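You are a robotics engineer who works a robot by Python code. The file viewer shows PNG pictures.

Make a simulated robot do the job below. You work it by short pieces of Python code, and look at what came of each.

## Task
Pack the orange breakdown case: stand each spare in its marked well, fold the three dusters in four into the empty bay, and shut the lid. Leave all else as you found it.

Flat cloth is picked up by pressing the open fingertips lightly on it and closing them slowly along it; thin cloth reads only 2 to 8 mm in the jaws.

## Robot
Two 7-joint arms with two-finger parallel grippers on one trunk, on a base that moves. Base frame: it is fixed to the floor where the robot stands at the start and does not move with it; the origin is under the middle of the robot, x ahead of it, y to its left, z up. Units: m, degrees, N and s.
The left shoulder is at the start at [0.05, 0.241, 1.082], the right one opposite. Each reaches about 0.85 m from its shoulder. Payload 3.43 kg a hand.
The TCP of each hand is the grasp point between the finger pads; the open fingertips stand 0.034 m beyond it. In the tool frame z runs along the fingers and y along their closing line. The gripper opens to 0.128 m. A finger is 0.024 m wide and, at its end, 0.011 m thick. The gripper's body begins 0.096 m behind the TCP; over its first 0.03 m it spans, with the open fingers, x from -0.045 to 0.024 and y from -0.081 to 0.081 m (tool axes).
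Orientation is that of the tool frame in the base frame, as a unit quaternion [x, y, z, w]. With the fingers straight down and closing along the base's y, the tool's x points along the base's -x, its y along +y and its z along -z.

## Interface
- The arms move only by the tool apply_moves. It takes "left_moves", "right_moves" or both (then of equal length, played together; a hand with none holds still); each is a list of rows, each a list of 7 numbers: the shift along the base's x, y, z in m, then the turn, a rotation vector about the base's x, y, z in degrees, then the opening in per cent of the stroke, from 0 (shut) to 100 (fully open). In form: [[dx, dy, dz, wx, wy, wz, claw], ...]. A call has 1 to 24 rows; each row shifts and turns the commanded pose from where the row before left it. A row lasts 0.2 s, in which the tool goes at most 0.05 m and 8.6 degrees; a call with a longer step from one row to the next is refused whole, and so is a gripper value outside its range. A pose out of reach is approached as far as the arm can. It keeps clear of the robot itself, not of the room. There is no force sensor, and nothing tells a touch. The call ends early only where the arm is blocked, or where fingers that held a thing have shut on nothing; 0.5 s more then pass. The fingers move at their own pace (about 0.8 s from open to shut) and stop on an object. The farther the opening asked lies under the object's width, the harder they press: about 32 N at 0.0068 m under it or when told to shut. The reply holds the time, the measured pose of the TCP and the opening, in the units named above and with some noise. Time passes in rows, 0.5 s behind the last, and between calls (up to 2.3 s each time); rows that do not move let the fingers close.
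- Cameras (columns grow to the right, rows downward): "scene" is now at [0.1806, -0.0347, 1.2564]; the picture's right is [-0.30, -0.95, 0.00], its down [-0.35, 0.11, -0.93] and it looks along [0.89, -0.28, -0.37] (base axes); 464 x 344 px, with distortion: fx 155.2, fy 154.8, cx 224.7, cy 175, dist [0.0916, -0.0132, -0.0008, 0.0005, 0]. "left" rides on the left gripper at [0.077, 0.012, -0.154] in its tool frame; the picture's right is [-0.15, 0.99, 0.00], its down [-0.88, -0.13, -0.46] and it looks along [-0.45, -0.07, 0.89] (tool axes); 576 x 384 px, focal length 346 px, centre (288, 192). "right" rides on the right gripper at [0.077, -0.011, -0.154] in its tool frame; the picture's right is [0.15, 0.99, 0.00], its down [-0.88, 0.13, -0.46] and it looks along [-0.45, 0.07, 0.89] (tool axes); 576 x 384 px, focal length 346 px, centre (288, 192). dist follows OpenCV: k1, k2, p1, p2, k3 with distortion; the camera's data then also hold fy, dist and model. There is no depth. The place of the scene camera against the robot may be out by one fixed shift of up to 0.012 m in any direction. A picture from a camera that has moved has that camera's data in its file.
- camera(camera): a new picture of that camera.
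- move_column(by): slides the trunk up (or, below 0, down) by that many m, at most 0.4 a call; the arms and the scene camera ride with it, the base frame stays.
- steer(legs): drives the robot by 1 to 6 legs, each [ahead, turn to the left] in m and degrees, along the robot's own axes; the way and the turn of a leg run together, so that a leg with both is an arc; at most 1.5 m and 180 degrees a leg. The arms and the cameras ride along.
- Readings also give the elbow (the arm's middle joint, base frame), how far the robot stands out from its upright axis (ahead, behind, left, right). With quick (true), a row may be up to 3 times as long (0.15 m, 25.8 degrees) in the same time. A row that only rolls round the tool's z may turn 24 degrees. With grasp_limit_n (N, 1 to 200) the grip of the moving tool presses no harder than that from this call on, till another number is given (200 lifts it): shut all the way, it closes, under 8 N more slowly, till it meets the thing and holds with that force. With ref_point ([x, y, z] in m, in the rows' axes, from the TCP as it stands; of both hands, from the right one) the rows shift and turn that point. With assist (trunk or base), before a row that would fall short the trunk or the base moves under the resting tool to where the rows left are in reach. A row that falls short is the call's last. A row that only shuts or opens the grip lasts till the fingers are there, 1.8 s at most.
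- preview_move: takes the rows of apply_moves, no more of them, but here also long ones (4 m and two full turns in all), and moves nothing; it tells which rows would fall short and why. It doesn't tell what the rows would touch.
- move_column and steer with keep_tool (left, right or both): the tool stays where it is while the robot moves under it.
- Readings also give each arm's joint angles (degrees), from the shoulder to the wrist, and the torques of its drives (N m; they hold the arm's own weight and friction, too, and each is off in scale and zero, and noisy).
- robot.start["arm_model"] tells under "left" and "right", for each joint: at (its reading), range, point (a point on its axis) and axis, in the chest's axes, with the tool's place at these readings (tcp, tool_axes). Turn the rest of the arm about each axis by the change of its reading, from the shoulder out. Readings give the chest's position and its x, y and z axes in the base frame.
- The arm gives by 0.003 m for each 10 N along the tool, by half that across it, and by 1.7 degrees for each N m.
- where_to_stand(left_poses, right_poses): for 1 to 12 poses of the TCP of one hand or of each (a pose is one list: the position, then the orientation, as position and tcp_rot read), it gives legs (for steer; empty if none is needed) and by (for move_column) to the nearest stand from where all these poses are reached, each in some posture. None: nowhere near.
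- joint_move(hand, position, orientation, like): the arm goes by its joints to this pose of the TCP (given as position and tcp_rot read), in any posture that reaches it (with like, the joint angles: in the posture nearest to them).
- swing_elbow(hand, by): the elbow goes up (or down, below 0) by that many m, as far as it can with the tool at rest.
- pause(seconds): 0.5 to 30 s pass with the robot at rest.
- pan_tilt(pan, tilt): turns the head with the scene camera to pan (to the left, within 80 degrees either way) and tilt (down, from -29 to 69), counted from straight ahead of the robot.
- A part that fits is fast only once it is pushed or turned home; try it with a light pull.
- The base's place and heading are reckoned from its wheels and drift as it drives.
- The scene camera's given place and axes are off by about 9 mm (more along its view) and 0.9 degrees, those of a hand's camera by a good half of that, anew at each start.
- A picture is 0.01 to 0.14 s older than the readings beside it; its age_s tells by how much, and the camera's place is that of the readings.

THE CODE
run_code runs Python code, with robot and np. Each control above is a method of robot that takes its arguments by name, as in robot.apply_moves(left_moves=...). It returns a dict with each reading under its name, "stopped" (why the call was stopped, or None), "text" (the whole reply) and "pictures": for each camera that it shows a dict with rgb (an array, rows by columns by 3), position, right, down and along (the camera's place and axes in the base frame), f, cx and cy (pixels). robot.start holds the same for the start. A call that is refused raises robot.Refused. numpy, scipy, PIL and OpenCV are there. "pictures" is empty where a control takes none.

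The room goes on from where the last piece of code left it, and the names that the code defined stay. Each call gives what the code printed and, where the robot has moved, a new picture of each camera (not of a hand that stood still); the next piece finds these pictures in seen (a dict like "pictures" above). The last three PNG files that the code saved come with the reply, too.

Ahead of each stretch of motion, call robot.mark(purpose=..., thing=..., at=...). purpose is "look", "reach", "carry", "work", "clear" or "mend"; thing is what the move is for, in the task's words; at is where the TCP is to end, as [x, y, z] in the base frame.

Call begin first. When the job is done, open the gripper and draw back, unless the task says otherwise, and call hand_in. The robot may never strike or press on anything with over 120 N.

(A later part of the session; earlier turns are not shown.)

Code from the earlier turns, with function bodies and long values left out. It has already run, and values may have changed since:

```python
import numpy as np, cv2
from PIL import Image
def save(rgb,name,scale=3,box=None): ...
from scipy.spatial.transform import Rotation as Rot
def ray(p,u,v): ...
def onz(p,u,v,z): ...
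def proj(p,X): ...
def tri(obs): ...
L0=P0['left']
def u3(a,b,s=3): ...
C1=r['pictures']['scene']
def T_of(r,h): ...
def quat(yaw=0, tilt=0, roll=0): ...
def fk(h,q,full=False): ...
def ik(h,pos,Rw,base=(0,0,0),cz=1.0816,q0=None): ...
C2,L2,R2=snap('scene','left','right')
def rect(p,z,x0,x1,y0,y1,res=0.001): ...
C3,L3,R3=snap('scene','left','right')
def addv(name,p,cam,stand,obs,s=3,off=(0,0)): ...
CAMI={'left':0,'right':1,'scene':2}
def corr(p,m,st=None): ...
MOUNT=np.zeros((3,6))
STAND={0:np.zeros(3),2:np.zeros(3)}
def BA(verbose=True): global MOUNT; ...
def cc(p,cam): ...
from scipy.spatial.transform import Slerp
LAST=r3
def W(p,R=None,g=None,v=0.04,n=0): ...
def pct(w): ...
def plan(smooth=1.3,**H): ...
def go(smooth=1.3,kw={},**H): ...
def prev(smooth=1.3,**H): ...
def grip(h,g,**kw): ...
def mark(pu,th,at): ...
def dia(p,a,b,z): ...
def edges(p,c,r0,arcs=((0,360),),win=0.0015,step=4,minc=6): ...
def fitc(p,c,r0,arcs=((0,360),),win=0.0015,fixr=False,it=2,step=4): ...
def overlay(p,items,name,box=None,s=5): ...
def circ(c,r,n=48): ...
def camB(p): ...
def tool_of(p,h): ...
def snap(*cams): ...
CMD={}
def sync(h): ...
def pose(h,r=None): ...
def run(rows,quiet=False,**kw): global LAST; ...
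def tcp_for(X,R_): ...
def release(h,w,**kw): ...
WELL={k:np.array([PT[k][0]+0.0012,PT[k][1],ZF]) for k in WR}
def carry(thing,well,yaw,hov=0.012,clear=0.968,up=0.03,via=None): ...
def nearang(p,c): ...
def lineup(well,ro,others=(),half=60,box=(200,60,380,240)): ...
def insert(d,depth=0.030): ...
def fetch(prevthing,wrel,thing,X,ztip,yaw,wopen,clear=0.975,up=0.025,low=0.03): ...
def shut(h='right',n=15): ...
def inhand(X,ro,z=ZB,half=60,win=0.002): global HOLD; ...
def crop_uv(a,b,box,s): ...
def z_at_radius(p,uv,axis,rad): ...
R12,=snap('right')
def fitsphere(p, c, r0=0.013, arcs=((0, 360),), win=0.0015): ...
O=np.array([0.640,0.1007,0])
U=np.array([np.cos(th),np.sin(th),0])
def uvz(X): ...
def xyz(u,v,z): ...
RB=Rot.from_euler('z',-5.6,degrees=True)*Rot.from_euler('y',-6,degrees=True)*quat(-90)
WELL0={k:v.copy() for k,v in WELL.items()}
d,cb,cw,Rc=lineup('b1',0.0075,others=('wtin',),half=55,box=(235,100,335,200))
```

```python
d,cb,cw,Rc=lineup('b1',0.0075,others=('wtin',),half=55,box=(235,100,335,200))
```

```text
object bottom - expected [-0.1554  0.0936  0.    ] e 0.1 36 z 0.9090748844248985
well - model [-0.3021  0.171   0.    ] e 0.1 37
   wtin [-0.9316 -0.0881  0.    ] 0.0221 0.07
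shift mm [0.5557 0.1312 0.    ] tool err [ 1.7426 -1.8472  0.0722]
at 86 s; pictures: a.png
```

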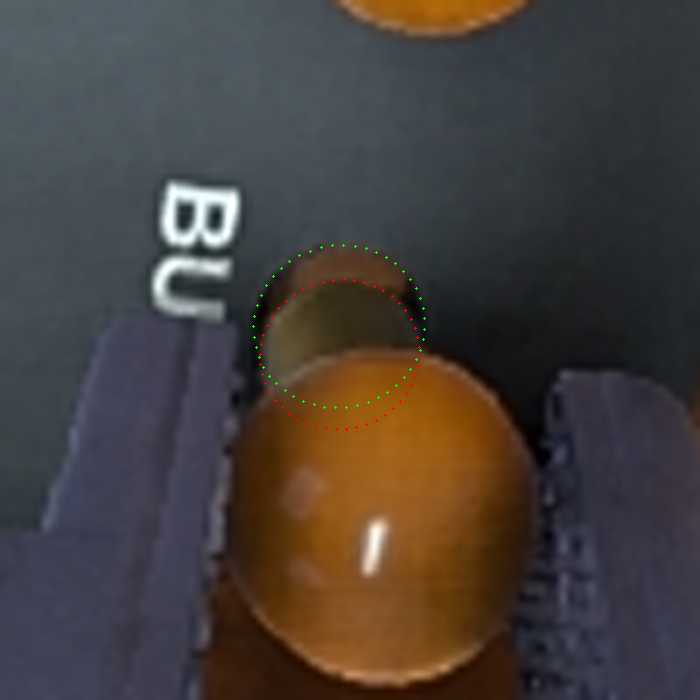

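```python
p0=CMD['right'][0];d=np.array([0.0004,0.0001,0]);a,=snap('right')
r=go(right=[W(p0+d+[0,0,-0.003],v=0.004),W(p0+d+[0,0,-0.0243],v=0.007)])
b,=snap('right');box=(220,80,360,230)
Image.fromarray(np.hstack([cv2.resize(x['rgb'][box[1]:box[3],box[0]:box[2]],None,fx=5,fy=5,interpolation=cv2.INTER_CUBIC) for x in (a,b)])).save('b.png')
```

```text
right t 87.6 N 6 [ 0.7683 -0.0845  0.9455] err [ 0.8 -1.3 -0.1] w 0.025 q [116.6, 38.9, -121.9, 61.9, -66.9, 81.9, -72.9] cz 1.0813
at 88 s; pictures: scene, right, b.png
```

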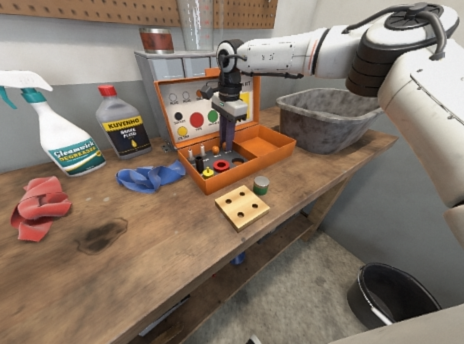

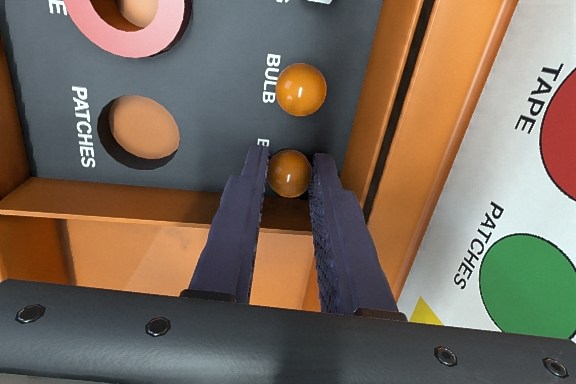

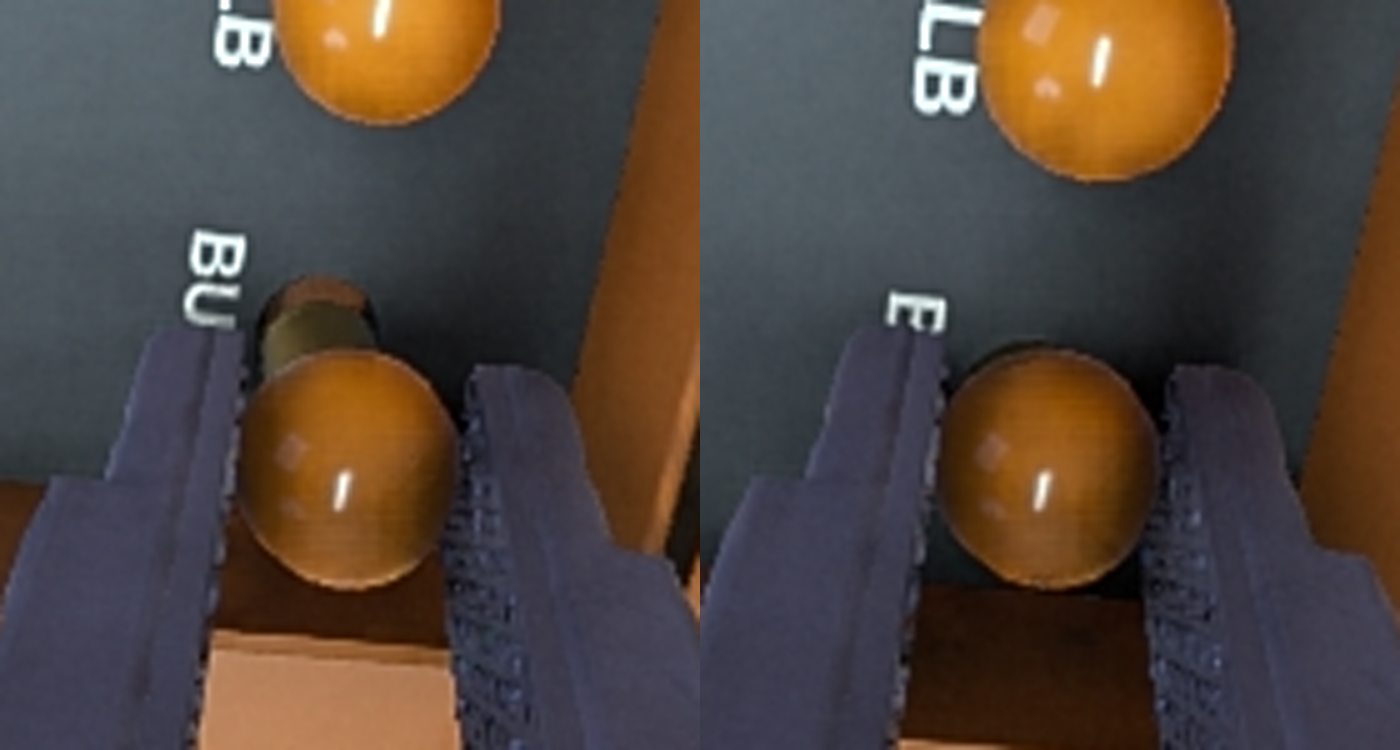

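```python
s=np.array([0.5556,-0.0338,0.9196])
r=fetch('second bulb',0.032,'patches tin',s,0.9005,-95.6,0.062,clear=0.962,up=0.035,low=0.03)
p,=snap('right');Rc=cc(p,'right');c,rr_,e,E=fitc(Rc,s+[0.002,0,0],0.0208,win=0.003,it=3);t,R_=tool_of(p,'right');off=R_.inv().apply(c-t);print(c,rr_,e,off*1000)
if abs(off[1])<0.002 and abs(off[0])<0.004:
    shut(n=15);cb,Rc=inhand(c,0.0208)
```

```text
right t 91.0 N 12 [ 0.5557 -0.0346  0.935 ] err [ 0.1 -0.8  0.5] w 0.0619 q [133.4, 67.6, -123.0, 117.2, -72.9, 90.0, -44.8] cz 1.0806
[ 0.5577 -0.0349  0.9196] 0.020658106963059624 0.00015044573470664527 [ 0.5474 -0.1653 15.5427]
right t 92.9 N 1 [ 0.5556 -0.0345  0.935 ] err [ 0.  -0.7  0.5] w 0.0414 q [133.4, 67.6, -123.0, 117.2, -72.9, 90.0, -44.8] cz 1.0807
bottom [ 0.5576 -0.0349  0.88  ] e 0.09107202962480368 41 HOLD [ 0.0003 -0.0002  0.0551]
at 93 s; pictures: scene, right, a.png
```

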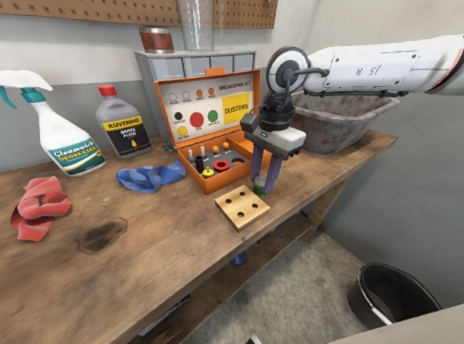

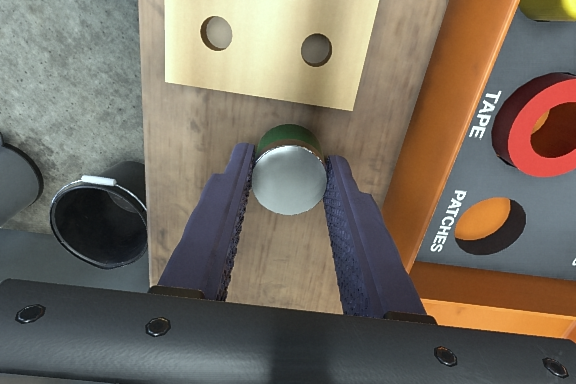

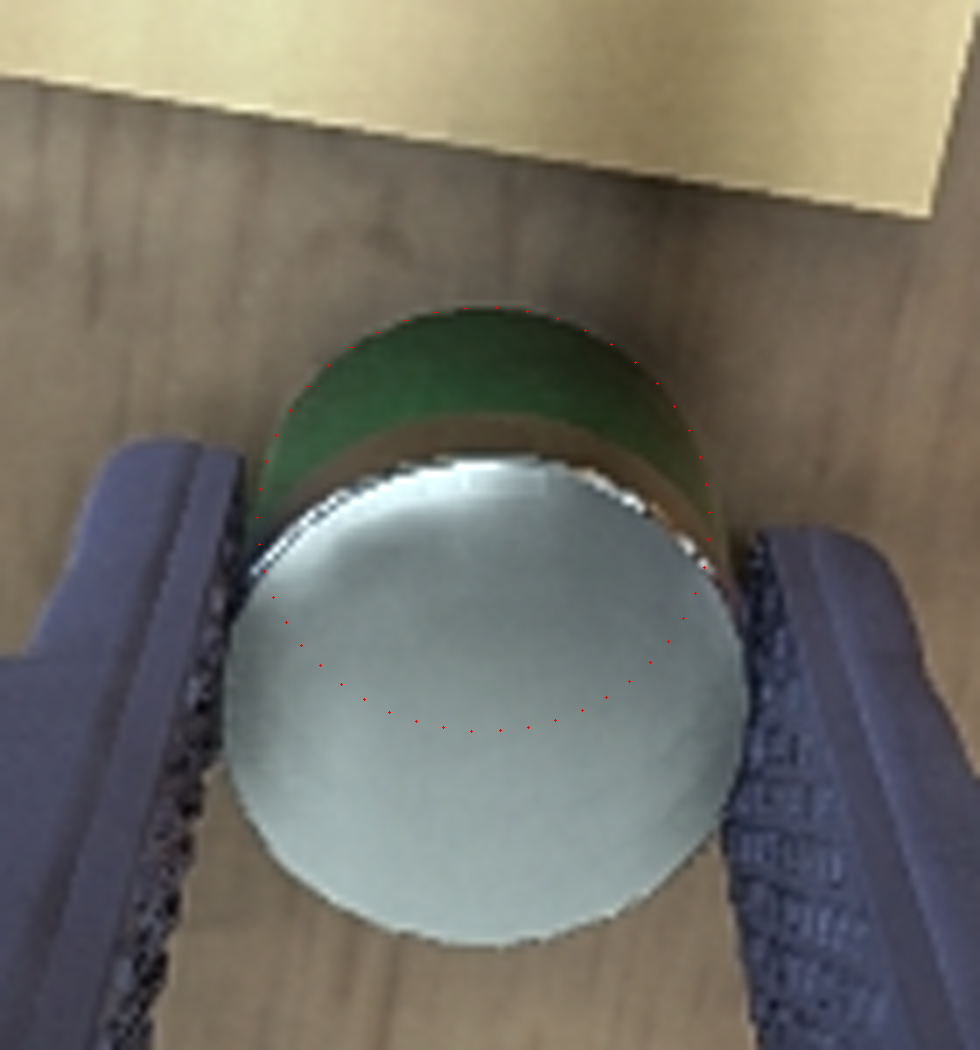

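```python
WELL['wtin']=WELL0['wtin']+[0.0002,0.0016,0]
r=carry('patches tin','wtin',-95.6,up=0.03,clear=0.960,hov=0.012)
WELL['wtin']=WELL0['wtin']+[0.0023,0,0]
```

```text
right t 95.2 N 10 [ 0.6865 -0.0685  0.9692] err [ 0.1 -0.7  0.1] w 0.0412 q [123.1, 48.9, -118.6, 80.7, -68.8, 91.0, -63.1] cz 1.0816
at 95 s; pictures: scene, right
```

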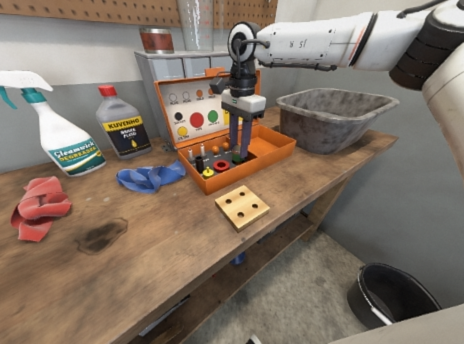

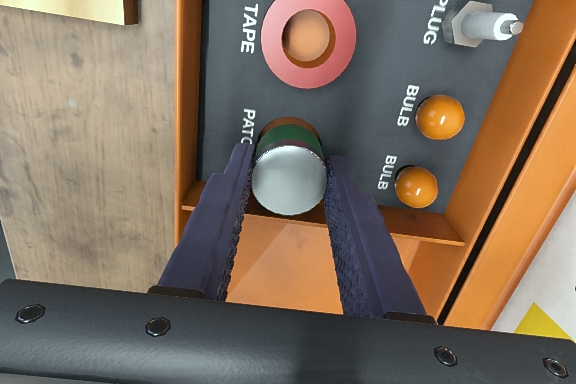

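```python
d,cb,cw,Rc=lineup('wtin',0.0208,half=55,box=(210,80,370,230))
```

```text
object bottom - expected [-0.0841 -0.0312  0.    ] e 0.1 37 z 0.9141450700406198
well - model [-0.1916  0.2784  0.    ] e 0.08 37
shift mm [-0.1992  0.2435  0.    ] tool err [ 1.9645 -1.504   0.1455]
at 95 s; pictures: a.png
```

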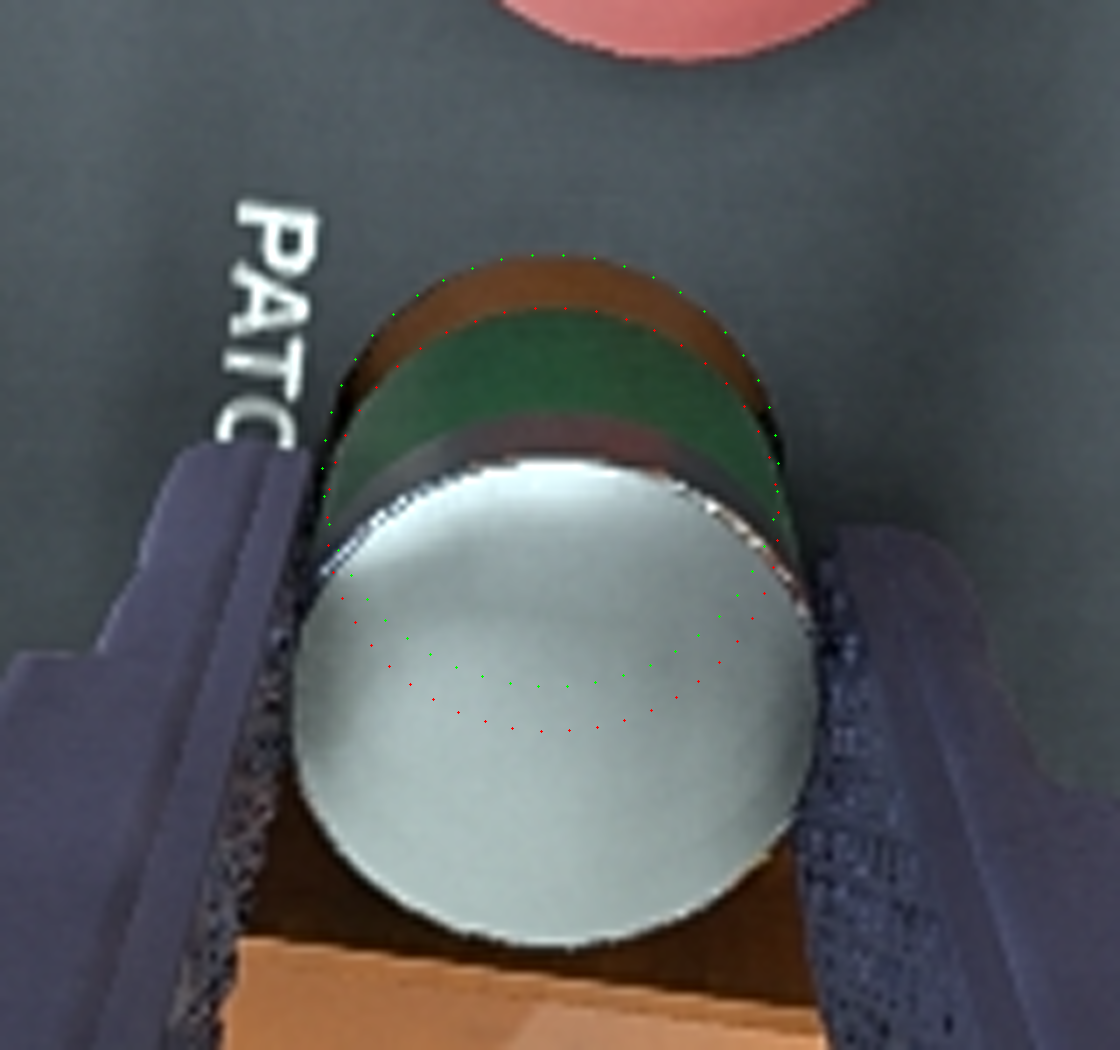

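```python
e=insert(d,0.0292)
ims=[]
for q,h in ((R3,'right'),(R2,'right'),(L0,'left'),(L2,'left'),(R12,'right')):
    qc=corr(q,MOUNT[CAMI[h]],STAND.get({id(R2):2,id(L2):2,id(L0):0}.get(id(q))))
    ims.append(rect(qc,0.89,0.72,0.94,0.05,0.30,0.0004))
ims.append(np.zeros_like(ims[0]))
Image.fromarray(np.vstack([np.hstack(ims[:3]),np.hstack(ims[3:])])).save('a.png')
```

```text
right t 96.8 N 6 [ 0.6866 -0.0689  0.9398] err [ 0.4 -1.3 -0.1] w 0.0412 q [121.3, 49.6, -120.7, 82.7, -69.7, 86.8, -62.6] cz 1.0824
at 97 s; pictures: scene, right, b.png, a.png
```

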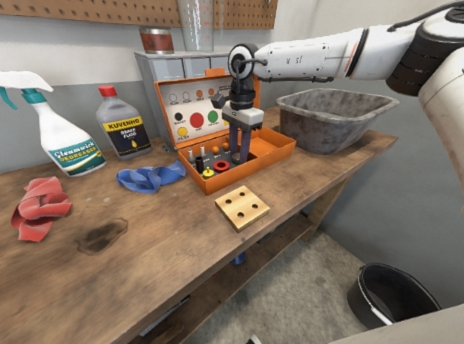

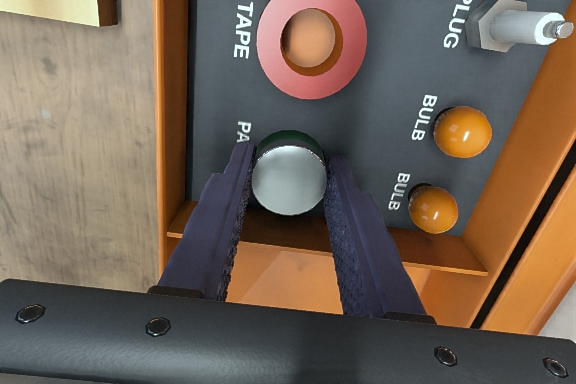

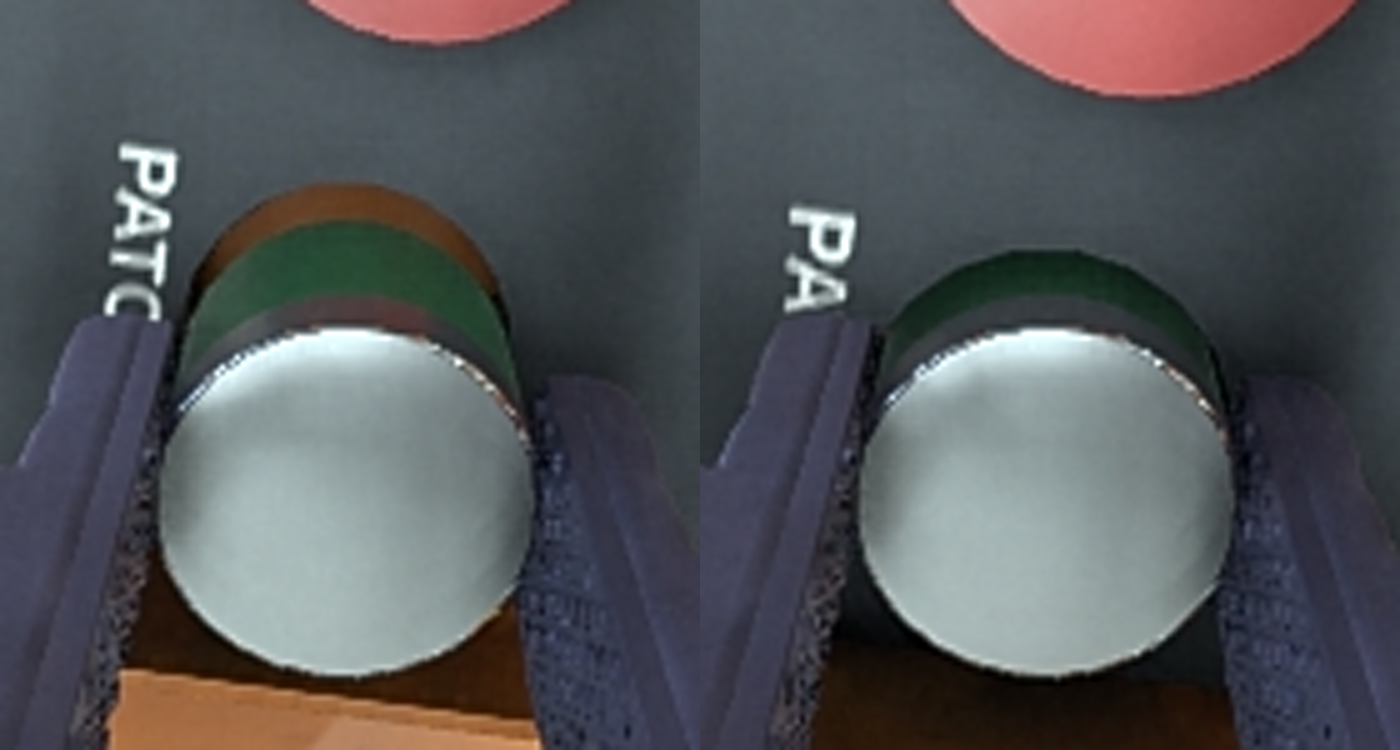

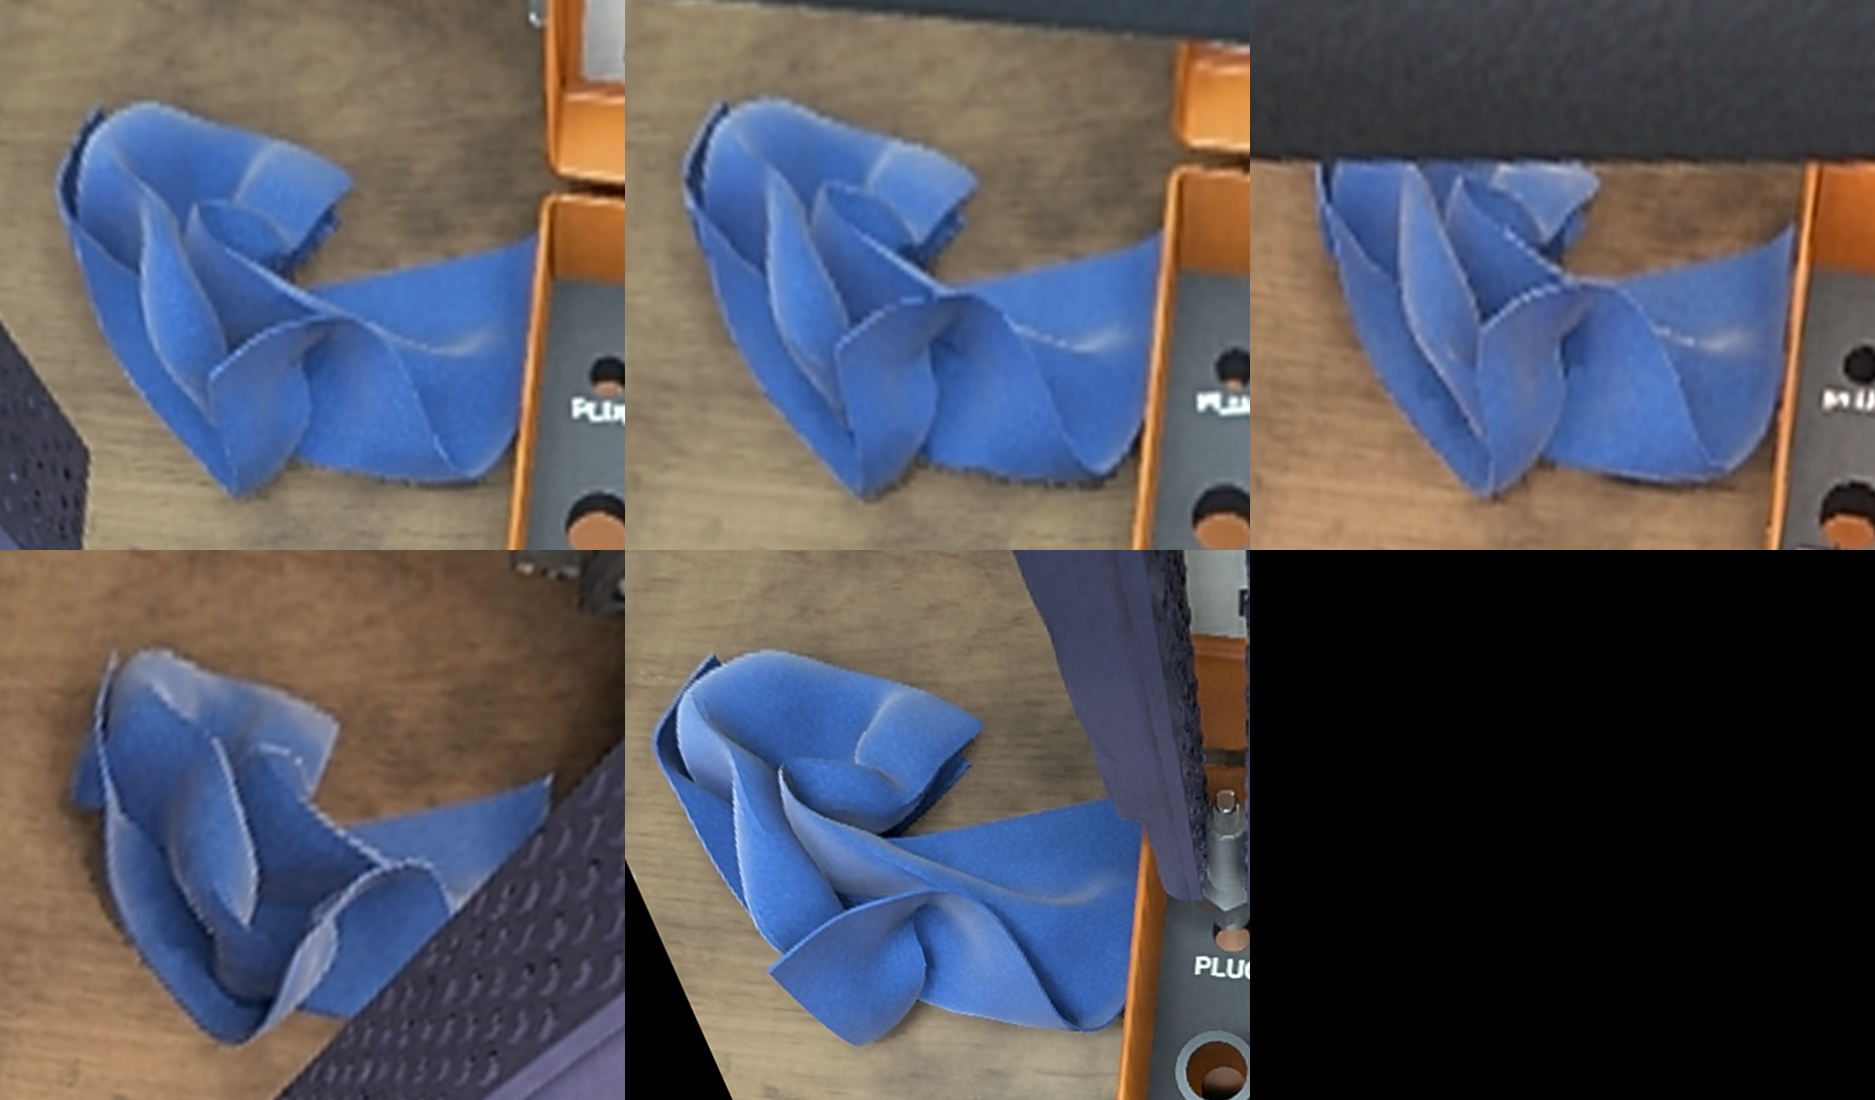

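```python
def unrect(qc,px,py,z,x1,y1,res): return (qc,*proj(qc,[x1-px*res,y1-py*res,z])[0])
def ur(qc,col,row): return (qc,*proj(qc,[0.94-row*0.0004,0.30-col*0.0004,0.89])[0])
q3=cc(R3,'right');q2=corr(R2,MOUNT[1],STAND[2]);q0=corr(L0,MOUNT[0],STAND[0]);ql2=corr(L2,MOUNT[0],STAND[2]);q12=cc(R12,'right')
print('A',tri([ur(q3,210,376),ur(q2,211,345),ur(q0,231,325),ur(q12,145,420)]))
print('Abase',tri([ur(q3,235,497),ur(q2,238,497),ur(q0,238,497),ur(q12,235,496)]))
print('fold',tri([ur(q3,300,457),ur(q2,300,458),ur(q0,295,460),ur(q12,293,452)]))
print('apex',tri([ur(q3,330,320),ur(q2,333,296),ur(q0,340,282),ur(q12,300,343)]))
print('C',tri([ur(q3,100,107),ur(q2,100,103),ur(q12,88,107),ur(ql2,115,102)]))
print('D',tri([ur(q3,352,185),ur(q2,352,182),ur(q12,358,175),ur(ql2,340,175)]))
print('B',tri([ur(q0,543,224),ur(ql2,552,224)]))
for h,p,Rq in (('right',[0.77,0.22,0.94],quat(-29)),('right',[0.77,0.22,0.94],quat(-29,20)),('right',[0.65,0.27,1.26],quat(-95,-20)),('left',[0.65,0.35,1.05],quat(85,-75)),('left',[0.65,0.41,1.15],quat(85,-25)),('right',[0.65,0.19,1.15],quat(-95,-25)),('left',[0.55,0.42,0.92],quat(85,-25)),('right',[0.55,0.19,0.92],quat(-95,-25))):
    for cz in (1.0816,1.17):
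        q,e,ea=ik(h,p,Rq,(0.2045,0.3203,-5.03),cz,np.array(LAST[h+'_joint angles']));print(h,p,cz,np.round(q),round(e,3),round(ea,1),Rq.apply([0,0,1]))
```

```text
A (array([0.7566, 0.2004, 0.948 ]), [0.001003005516965502, 0.0005311479332883041, 0.0012024348119568605, 0.0004888655118113967])
Abase (array([0.7411, 0.2052, 0.8904]), [0.0006966522452603423, 0.0005741168494000758, 0.0005232930096991667, 0.0005638169586738276])
fold (array([0.7586, 0.1816, 0.888 ]), [0.0011274949134866712, 0.0012440421497531568, 0.0009808285586031455, 0.002154540712589618])
apex (array([0.7877, 0.161 , 0.9307]), [0.0012020694028557907, 0.0006269630060491454, 0.0018080013507577044, 0.0008371068922423645])
C (array([0.8906, 0.2571, 0.899 ]), [0.0005093158029472954, 0.000490055514078276, 0.00029311053746570575, 0.000996840410758096])
D (array([0.8746, 0.1603, 0.8818]), [0.001998392484869959, 0.00011530706199235572, 0.0006256753601018658, 0.00132498495060696])
B (array([0.8459, 0.0832, 0.8954]), [0.0005509332594145441, 0.0005509332594146069])
right [0.77, 0.22, 0.94] 1.0816 [ 108.    5. -107.   53.  -67.   89. -111.] 0.0 0.0 [ 0.  0. -1.]
right [0.77, 0.22, 0.94] 1.17 [ 100.    6. -110.   57.  -71.   80. -109.] 0.0 0.0 [ 0.  0. -1.]
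right [0.77, 0.22, 0.94] 1.0816 [ 114.    8. -111.   75.  -82.   79.  -92.] 0.0 0.0 [ 0.2991 -0.1658 -0.9397]
right [0.77, 0.22, 0.94] 1.17 [ 105.    8. -113.   77.  -91.   74.  -87.] 0.0 0.0 [ 0.2991 -0.1658 -0.9397]
right [0.65, 0.27, 1.26] 1.0816 [137.   6. -94.  42. -41. 109. -38.] 0.0 0.0 [ 0.0298  0.3407 -0.9397]
right [0.65, 0.27, 1.26] 1.17 [131.  17. -95.  68. -44.  94. -32.] 0.0 0.0 [ 0.0298  0.3407 -0.9397]
left [0.65, 0.35, 1.05] 1.0816 [ 133.   49. -142.  107.   23.   47. -107.] 0.0 0.0 [-0.0842 -0.9623 -0.2588]
left [0.65, 0.35, 1.05] 1.17 [ 118.   50. -139.  106.   21.   44. -117.] 0.0 0.0 [-0.0842 -0.9623 -0.2588]
left [0.65, 0.41, 1.15] 1.0816 [ 156.   28. -140.   85.  -15.   80.  -60.] 0.0 0.0 [-0.0368 -0.421  -0.9063]
left [0.65, 0.41, 1.15] 1.17 [ 154.   31. -144.   98.  -18.   65.  -62.] 0.0 0.0 [-0.0368 -0.421  -0.9063]
right [0.65, 0.19, 1.15] 1.0816 [131.  32. -99.  79. -42.  90. -38.] 0.0 0.0 [ 0.0368  0.421  -0.9063]
right [0.65, 0.19, 1.15] 1.17 [ 125.   38. -104.   92.  -47.   78.  -38.] 0.0 0.0 [ 0.0368  0.421  -0.9063]
left [0.55, 0.42, 0.92] 1.0816 [ 147.   46. -144.  131.  -47.   43.  -41.] 0.0 0.0 [-0.0368 -0.421  -0.9063]
left [0.55, 0.42, 0.92] 1.17 [ 129.   47. -144.  131.  -69.   34.  -31.] 0.0 0.0 [-0.0368 -0.421  -0.9063]
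right [0.55, 0.19, 0.92] 1.0816 [107.  53. -99. 126. -70.  65. -20.] 0.0 0.0 [ 0.0368  0.421  -0.9063]
right [0.55, 0.19, 0.92] 1.17 [ 105.   51. -115.  126.  -81.   50.  -21.] 0.0 0.0 [ 0.0368  0.421  -0.9063]
at 97 s; pictures: none, as the robot has not moved
```

```python
c1=corr(C1,MOUNT[2],STAND[0]);c2=corr(C2,MOUNT[2],STAND[2]);ql3=cc(L3,'left')
bb=onz(c2,*u3(379,232),0.88);print('bench back-left',bb,uvz(bb))
o,dv=ray(c1,*u3(578,248));uw=uvz(bb)[0]+0.02;s_=(uw-(o-O)@U)/(dv@U);Xc=o+s_*dv;print('cupboard back corner',Xc,'front',onz(c1,*u3(440,258),Xc[2]))
print('vise jaw right end',tri([(ql2,*u3(1272,108)),(c2,*u3(193,440))]),'base',onz(ql2,*u3(1153,130),0.89),onz(ql2,*u3(1160,350),0.89),'body',tri([(ql2,*u3(1285,368)),(ql3,*u3(1280,168))]))
print('spray head',tri([(c2,*u3(578,62)),(cc(C3,'scene'),*u3(45,324)),(c1,*u3(718,300))]))
A=np.array([0.7566,0.2004,0.948]);RA=quat(-38,35);zA=RA.apply([0,0,1]);print(zA)
tipA=A+0.026*np.array([0.36,-0.34,-0.87]);tgA=tipA-0.034*zA;preA=tgA-0.06*zA;print(tgA,preA)
p0=CMD['right'][0]
RL=quat(85,-60)
wr=[W(p0+[0,0,0.04],v=0.025),W([0.685,-0.04,1.025],quat(-85,5)),W(preA+[-0.005,-0.03,0.015],quat(-45,30),pct(0.04)),W(preA,RA,v=0.02)]
wl=[W([0.636,0.43,1.26],quat(10,-8)),W([0.64,0.46,1.245],quat(28,-18)),W([0.65,0.52,1.16],quat(78,-52),pct(0.06)),W([0.65,0.53,1.14],RL)]
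prev(right=wr,left=wl);print(len(plan(right=wr,left=wl)['right']))
```

```text
bench back-left [1.1433 0.706  0.88  ] [ 0.4419 -0.6515  0.88  ]
cupboard back corner [1.1684 0.7564 1.1275] front [0.8743 0.8422 1.1275]
vise jaw right end (array([0.5213, 0.5777, 1.0018]), [0.0013382615846329647, 0.0013382615846329238]) base [0.5331 0.5597 0.89  ] [0.6381 0.5521 0.89  ] body (array([0.6396, 0.5907, 0.9514]), [0.002525113769993168, 0.0025251137699933398])
spray head (array([0.9882, 0.3639, 1.0818]), [0.0012233754764553097, 0.0004988673593927787, 0.0008839410477474673])
[ 0.452  -0.3531 -0.8192]
[0.7506 0.2036 0.9532] [0.7235 0.2248 1.0024]
left hand would fall short: row 2, 3, 4, 5 (row 2: joint 3, 6 at its end (1 is at the shoulder); short by 0.004 m and 4.0 degrees; another posture of the arm reaches the last pose; with assist the robot looks for a place from which the rows are in reach)
16
at 97 s; pictures: scene
```

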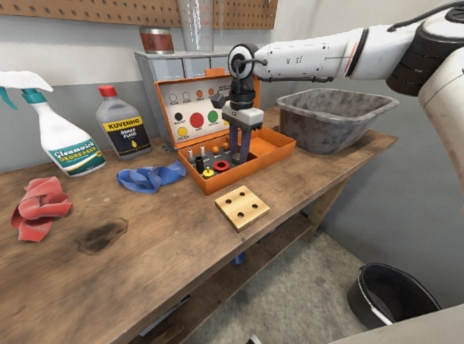

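```python
def HQ(yaw=0,lean=0,tilt=0): return Rot.from_euler('z',-5.6,degrees=True)*Rot.from_euler('y',-tilt,degrees=True)*Rot.from_euler('x',lean,degrees=True)*quat(yaw)
RL=HQ(90,-60)
wl=[W([0.634,0.425,1.245],HQ(12,-5,3)),W([0.635,0.455,1.215],HQ(30,-18,3)),W([0.65,0.51,1.15],HQ(82,-54),pct(0.06)),W([0.65,0.52,1.135],RL)]
rows=plan(right=wr,left=wl);txt=robot.preview_move(**{h+'_moves':v for h,v in rows.items()})['text'];print(txt)
if 'every row' in txt:
    mark('clear','patches tin',p0+[0,0,0.04]);release('right',0.052)
    mark('reach','blue duster (corner)',tgA)
    go(right=wr,left=wl)
    robot.pan_tilt(pan=-3,tilt=30)
    Ra,La,Ca=snap('right','left','scene');save(Ra['rgb'],'a.png',3);save(La['rgb'],'b.png',2)
    overlay(cc(Ra,'right'),[(np.array([A,tipA]),(255,0,0))],'a.png',None,3)
```

```text
every row is in reach
right t 101.2 N 16 [0.7238 0.2246 1.0022] err [ 0.3 -0.2 -0.2] w 0.0403 q [126.7, 4.6, -113.2, 88.7, -85.1, 85.9, -70.3] cz 1.0817
left t 101.2 N 16 [0.6501 0.5195 1.1352] err [ 0.1 -0.5  0.2] w 0.0601 q [138.4, 67.2, -121.8, 89.6, -16.8, 81.1, -68.2] cz 1.0817
at 103 s; pictures: scene, right, left, b.png, a.png
```

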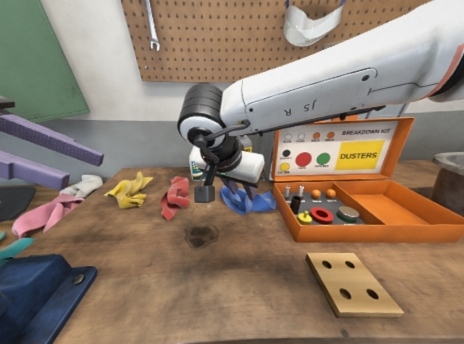

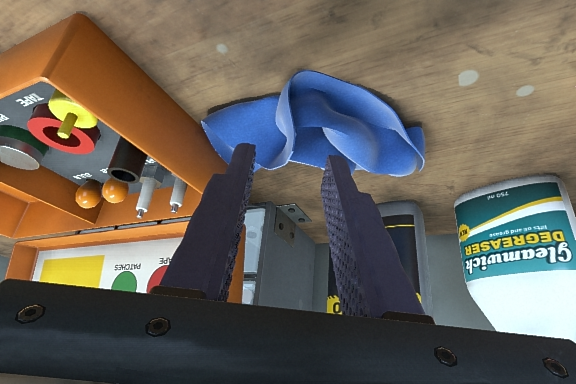

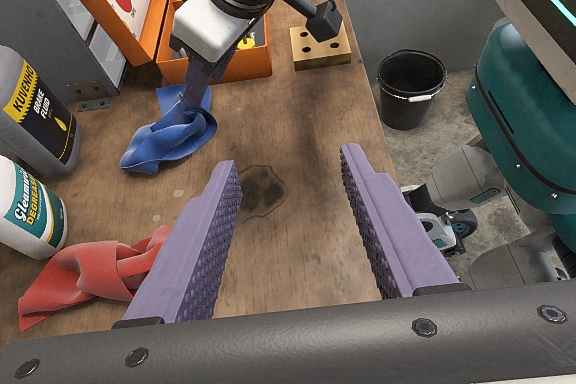

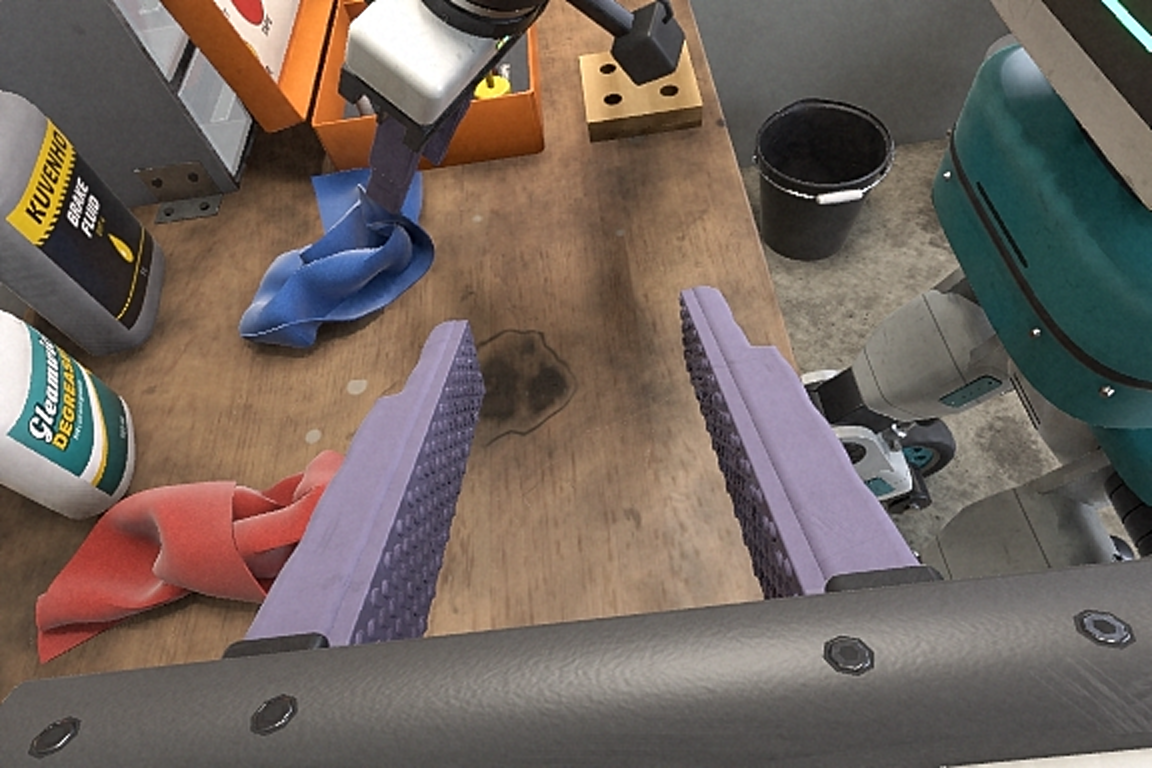

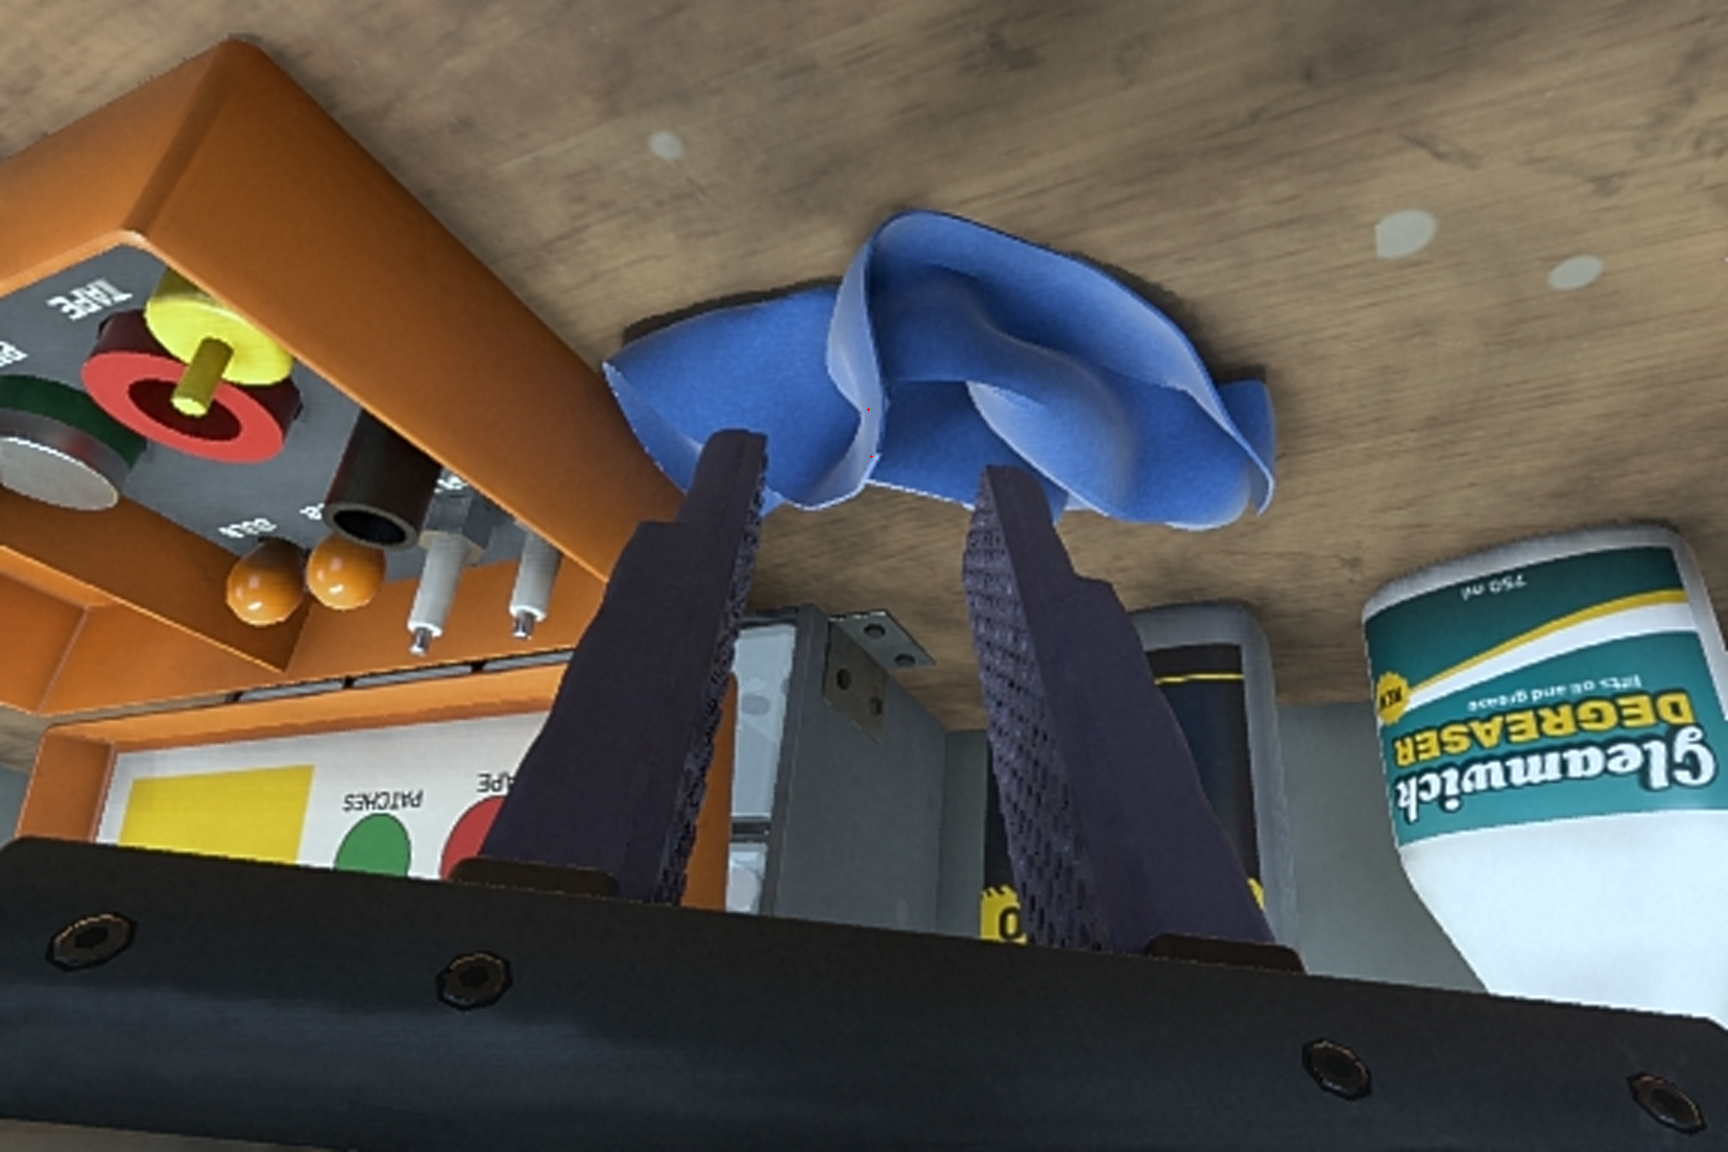

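```python
go(right=[W(tgA,v=0.018)])
Rb,=snap('right')
shut(n=30)
Rb2,Lb=snap('right','left');bx2=(170,60,430,260)
Image.fromarray(np.hstack([cv2.resize(x['rgb'][bx2[1]:bx2[3],bx2[0]:bx2[2]],None,fx=3.5,fy=3.5,interpolation=cv2.INTER_CUBIC) for x in (Rb,Rb2)])).save('a.png')
```

```text
right t 103.9 N 5 [0.7514 0.2027 0.9537] err [ 0.8 -0.9  0.5] w 0.0403 q [121.2, 6.0, -117.4, 87.6, -90.5, 80.9, -70.4] cz 1.0817
right t 104.9 N 1 [0.7514 0.2026 0.9536] err [ 0.8 -1.   0.4] w 0.0019 q [121.2, 6.0, -117.4, 87.6, -90.5, 80.9, -70.4] cz 1.0817
at 105 s; pictures: scene, right, a.png
```

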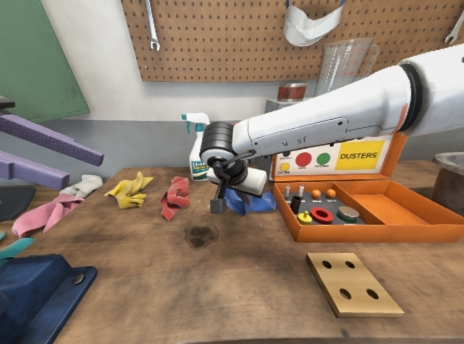

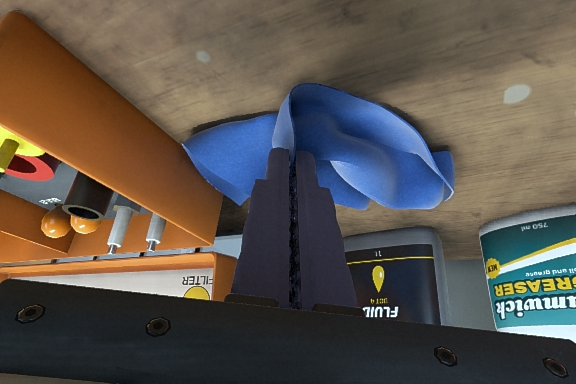

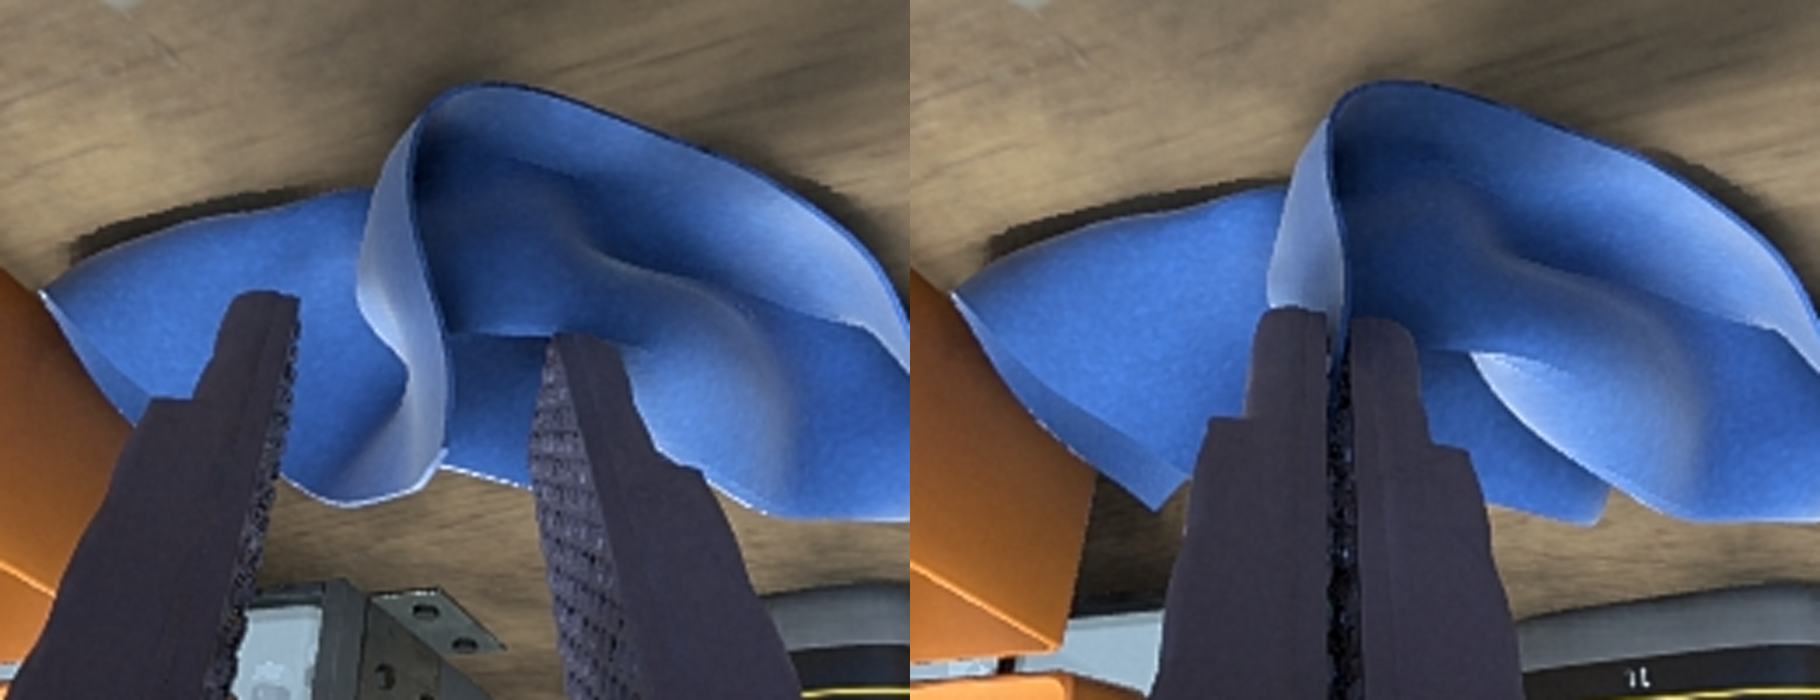

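```python
def tcp_tip(tip,R_): return np.array(tip,float)-R_.apply([0,0,0.034])
Rh=HQ(-90,15);sl=Slerp([0,1],Rot.concatenate([RA,Rh]))
w=[W(tcp_tip([0.745,0.225,1.00],sl(0.2)),sl(0.2),v=0.025),W(tcp_tip([0.70,0.25,1.13],sl(0.65)),sl(0.65),v=0.03),W(tcp_tip([0.665,0.26,1.245],Rh),Rh,v=0.025)]
prev(right=w)
mark('work','blue duster (lift and open out)',w[-1]['p'])
go(right=w)
```

```text
right hand would fall short: row 15 (row 15: joint 3, 6 at its end (1 is at the shoulder); short by 0.01 m and 2.0 degrees; the last pose is in reach with the trunk moved by 0.1 m; with assist the robot looks for a place from which the rows are in reach)
STOPPED None time_s: 108.6
left_position: [0.6504, 0.5206, 1.1356]
left_tcp_rot: [-0.583, 0.641, -0.335, -0.369]
left_grip_width: 0.0601
left_joint angles: [138.4, 67.2, -121.8, 89.4, -16.9, 81.3, -68.4]
left_joint torques: [10.8, -4.46, 4.92, -0.79, 1.22, -0.27, 0.08]
left_elbow: [0.398, 0.826, 1.177]
right_position: [0.6667, 0.2504, 1.2685]
right_tcp_rot: [0.724, 0.679, 0.095, -0.079]
right_grip_width: 0.0019
right_joint angles: [144.5, -8.9, -146.8, 22.2, -0.5, 115.2, -60.2]
right_joint torques: [9.93, 5.74, 0.9, -4.1, 0.16, -0.15, 0.12]
right_elbow: [0.428, 0.117, 1.321]
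right hand out of reach, approa
Traceback (most recent call last):
  File "code55", line 7, in <module>
    go(right=w)
    ~~^^^^^^^^^
  File "code9", line 38, in go
    def go(smooth=1.3,kw={},**H): return run(plan(smooth,**H),**kw)
                                         ~~~^^^^^^^^^^^^^^^^^^^^^^^
  File "code13", line 33, in run
    raise RuntimeError('stopped')
RuntimeError: stopped
at 109 s; pictures: scene, right
```

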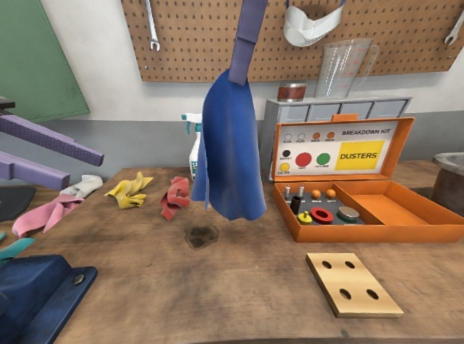

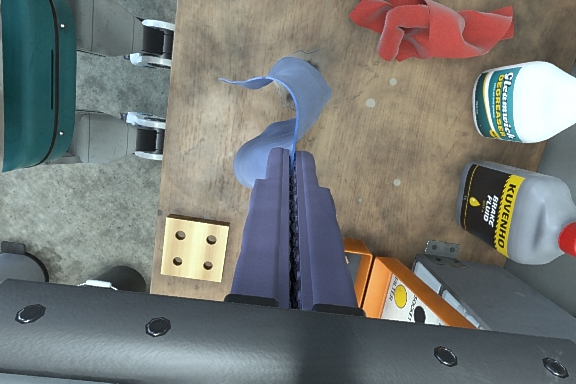

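```python
Ra,La,Ca=snap('right','left','scene');save(Ra['rgb'],'a.png',2);save(La['rgb'],'b.png',2);save(Ca['rgb'],'c.png',5,(130,40,330,280))
```

```text
at 110 s; pictures: a.png, b.png, c.png
```

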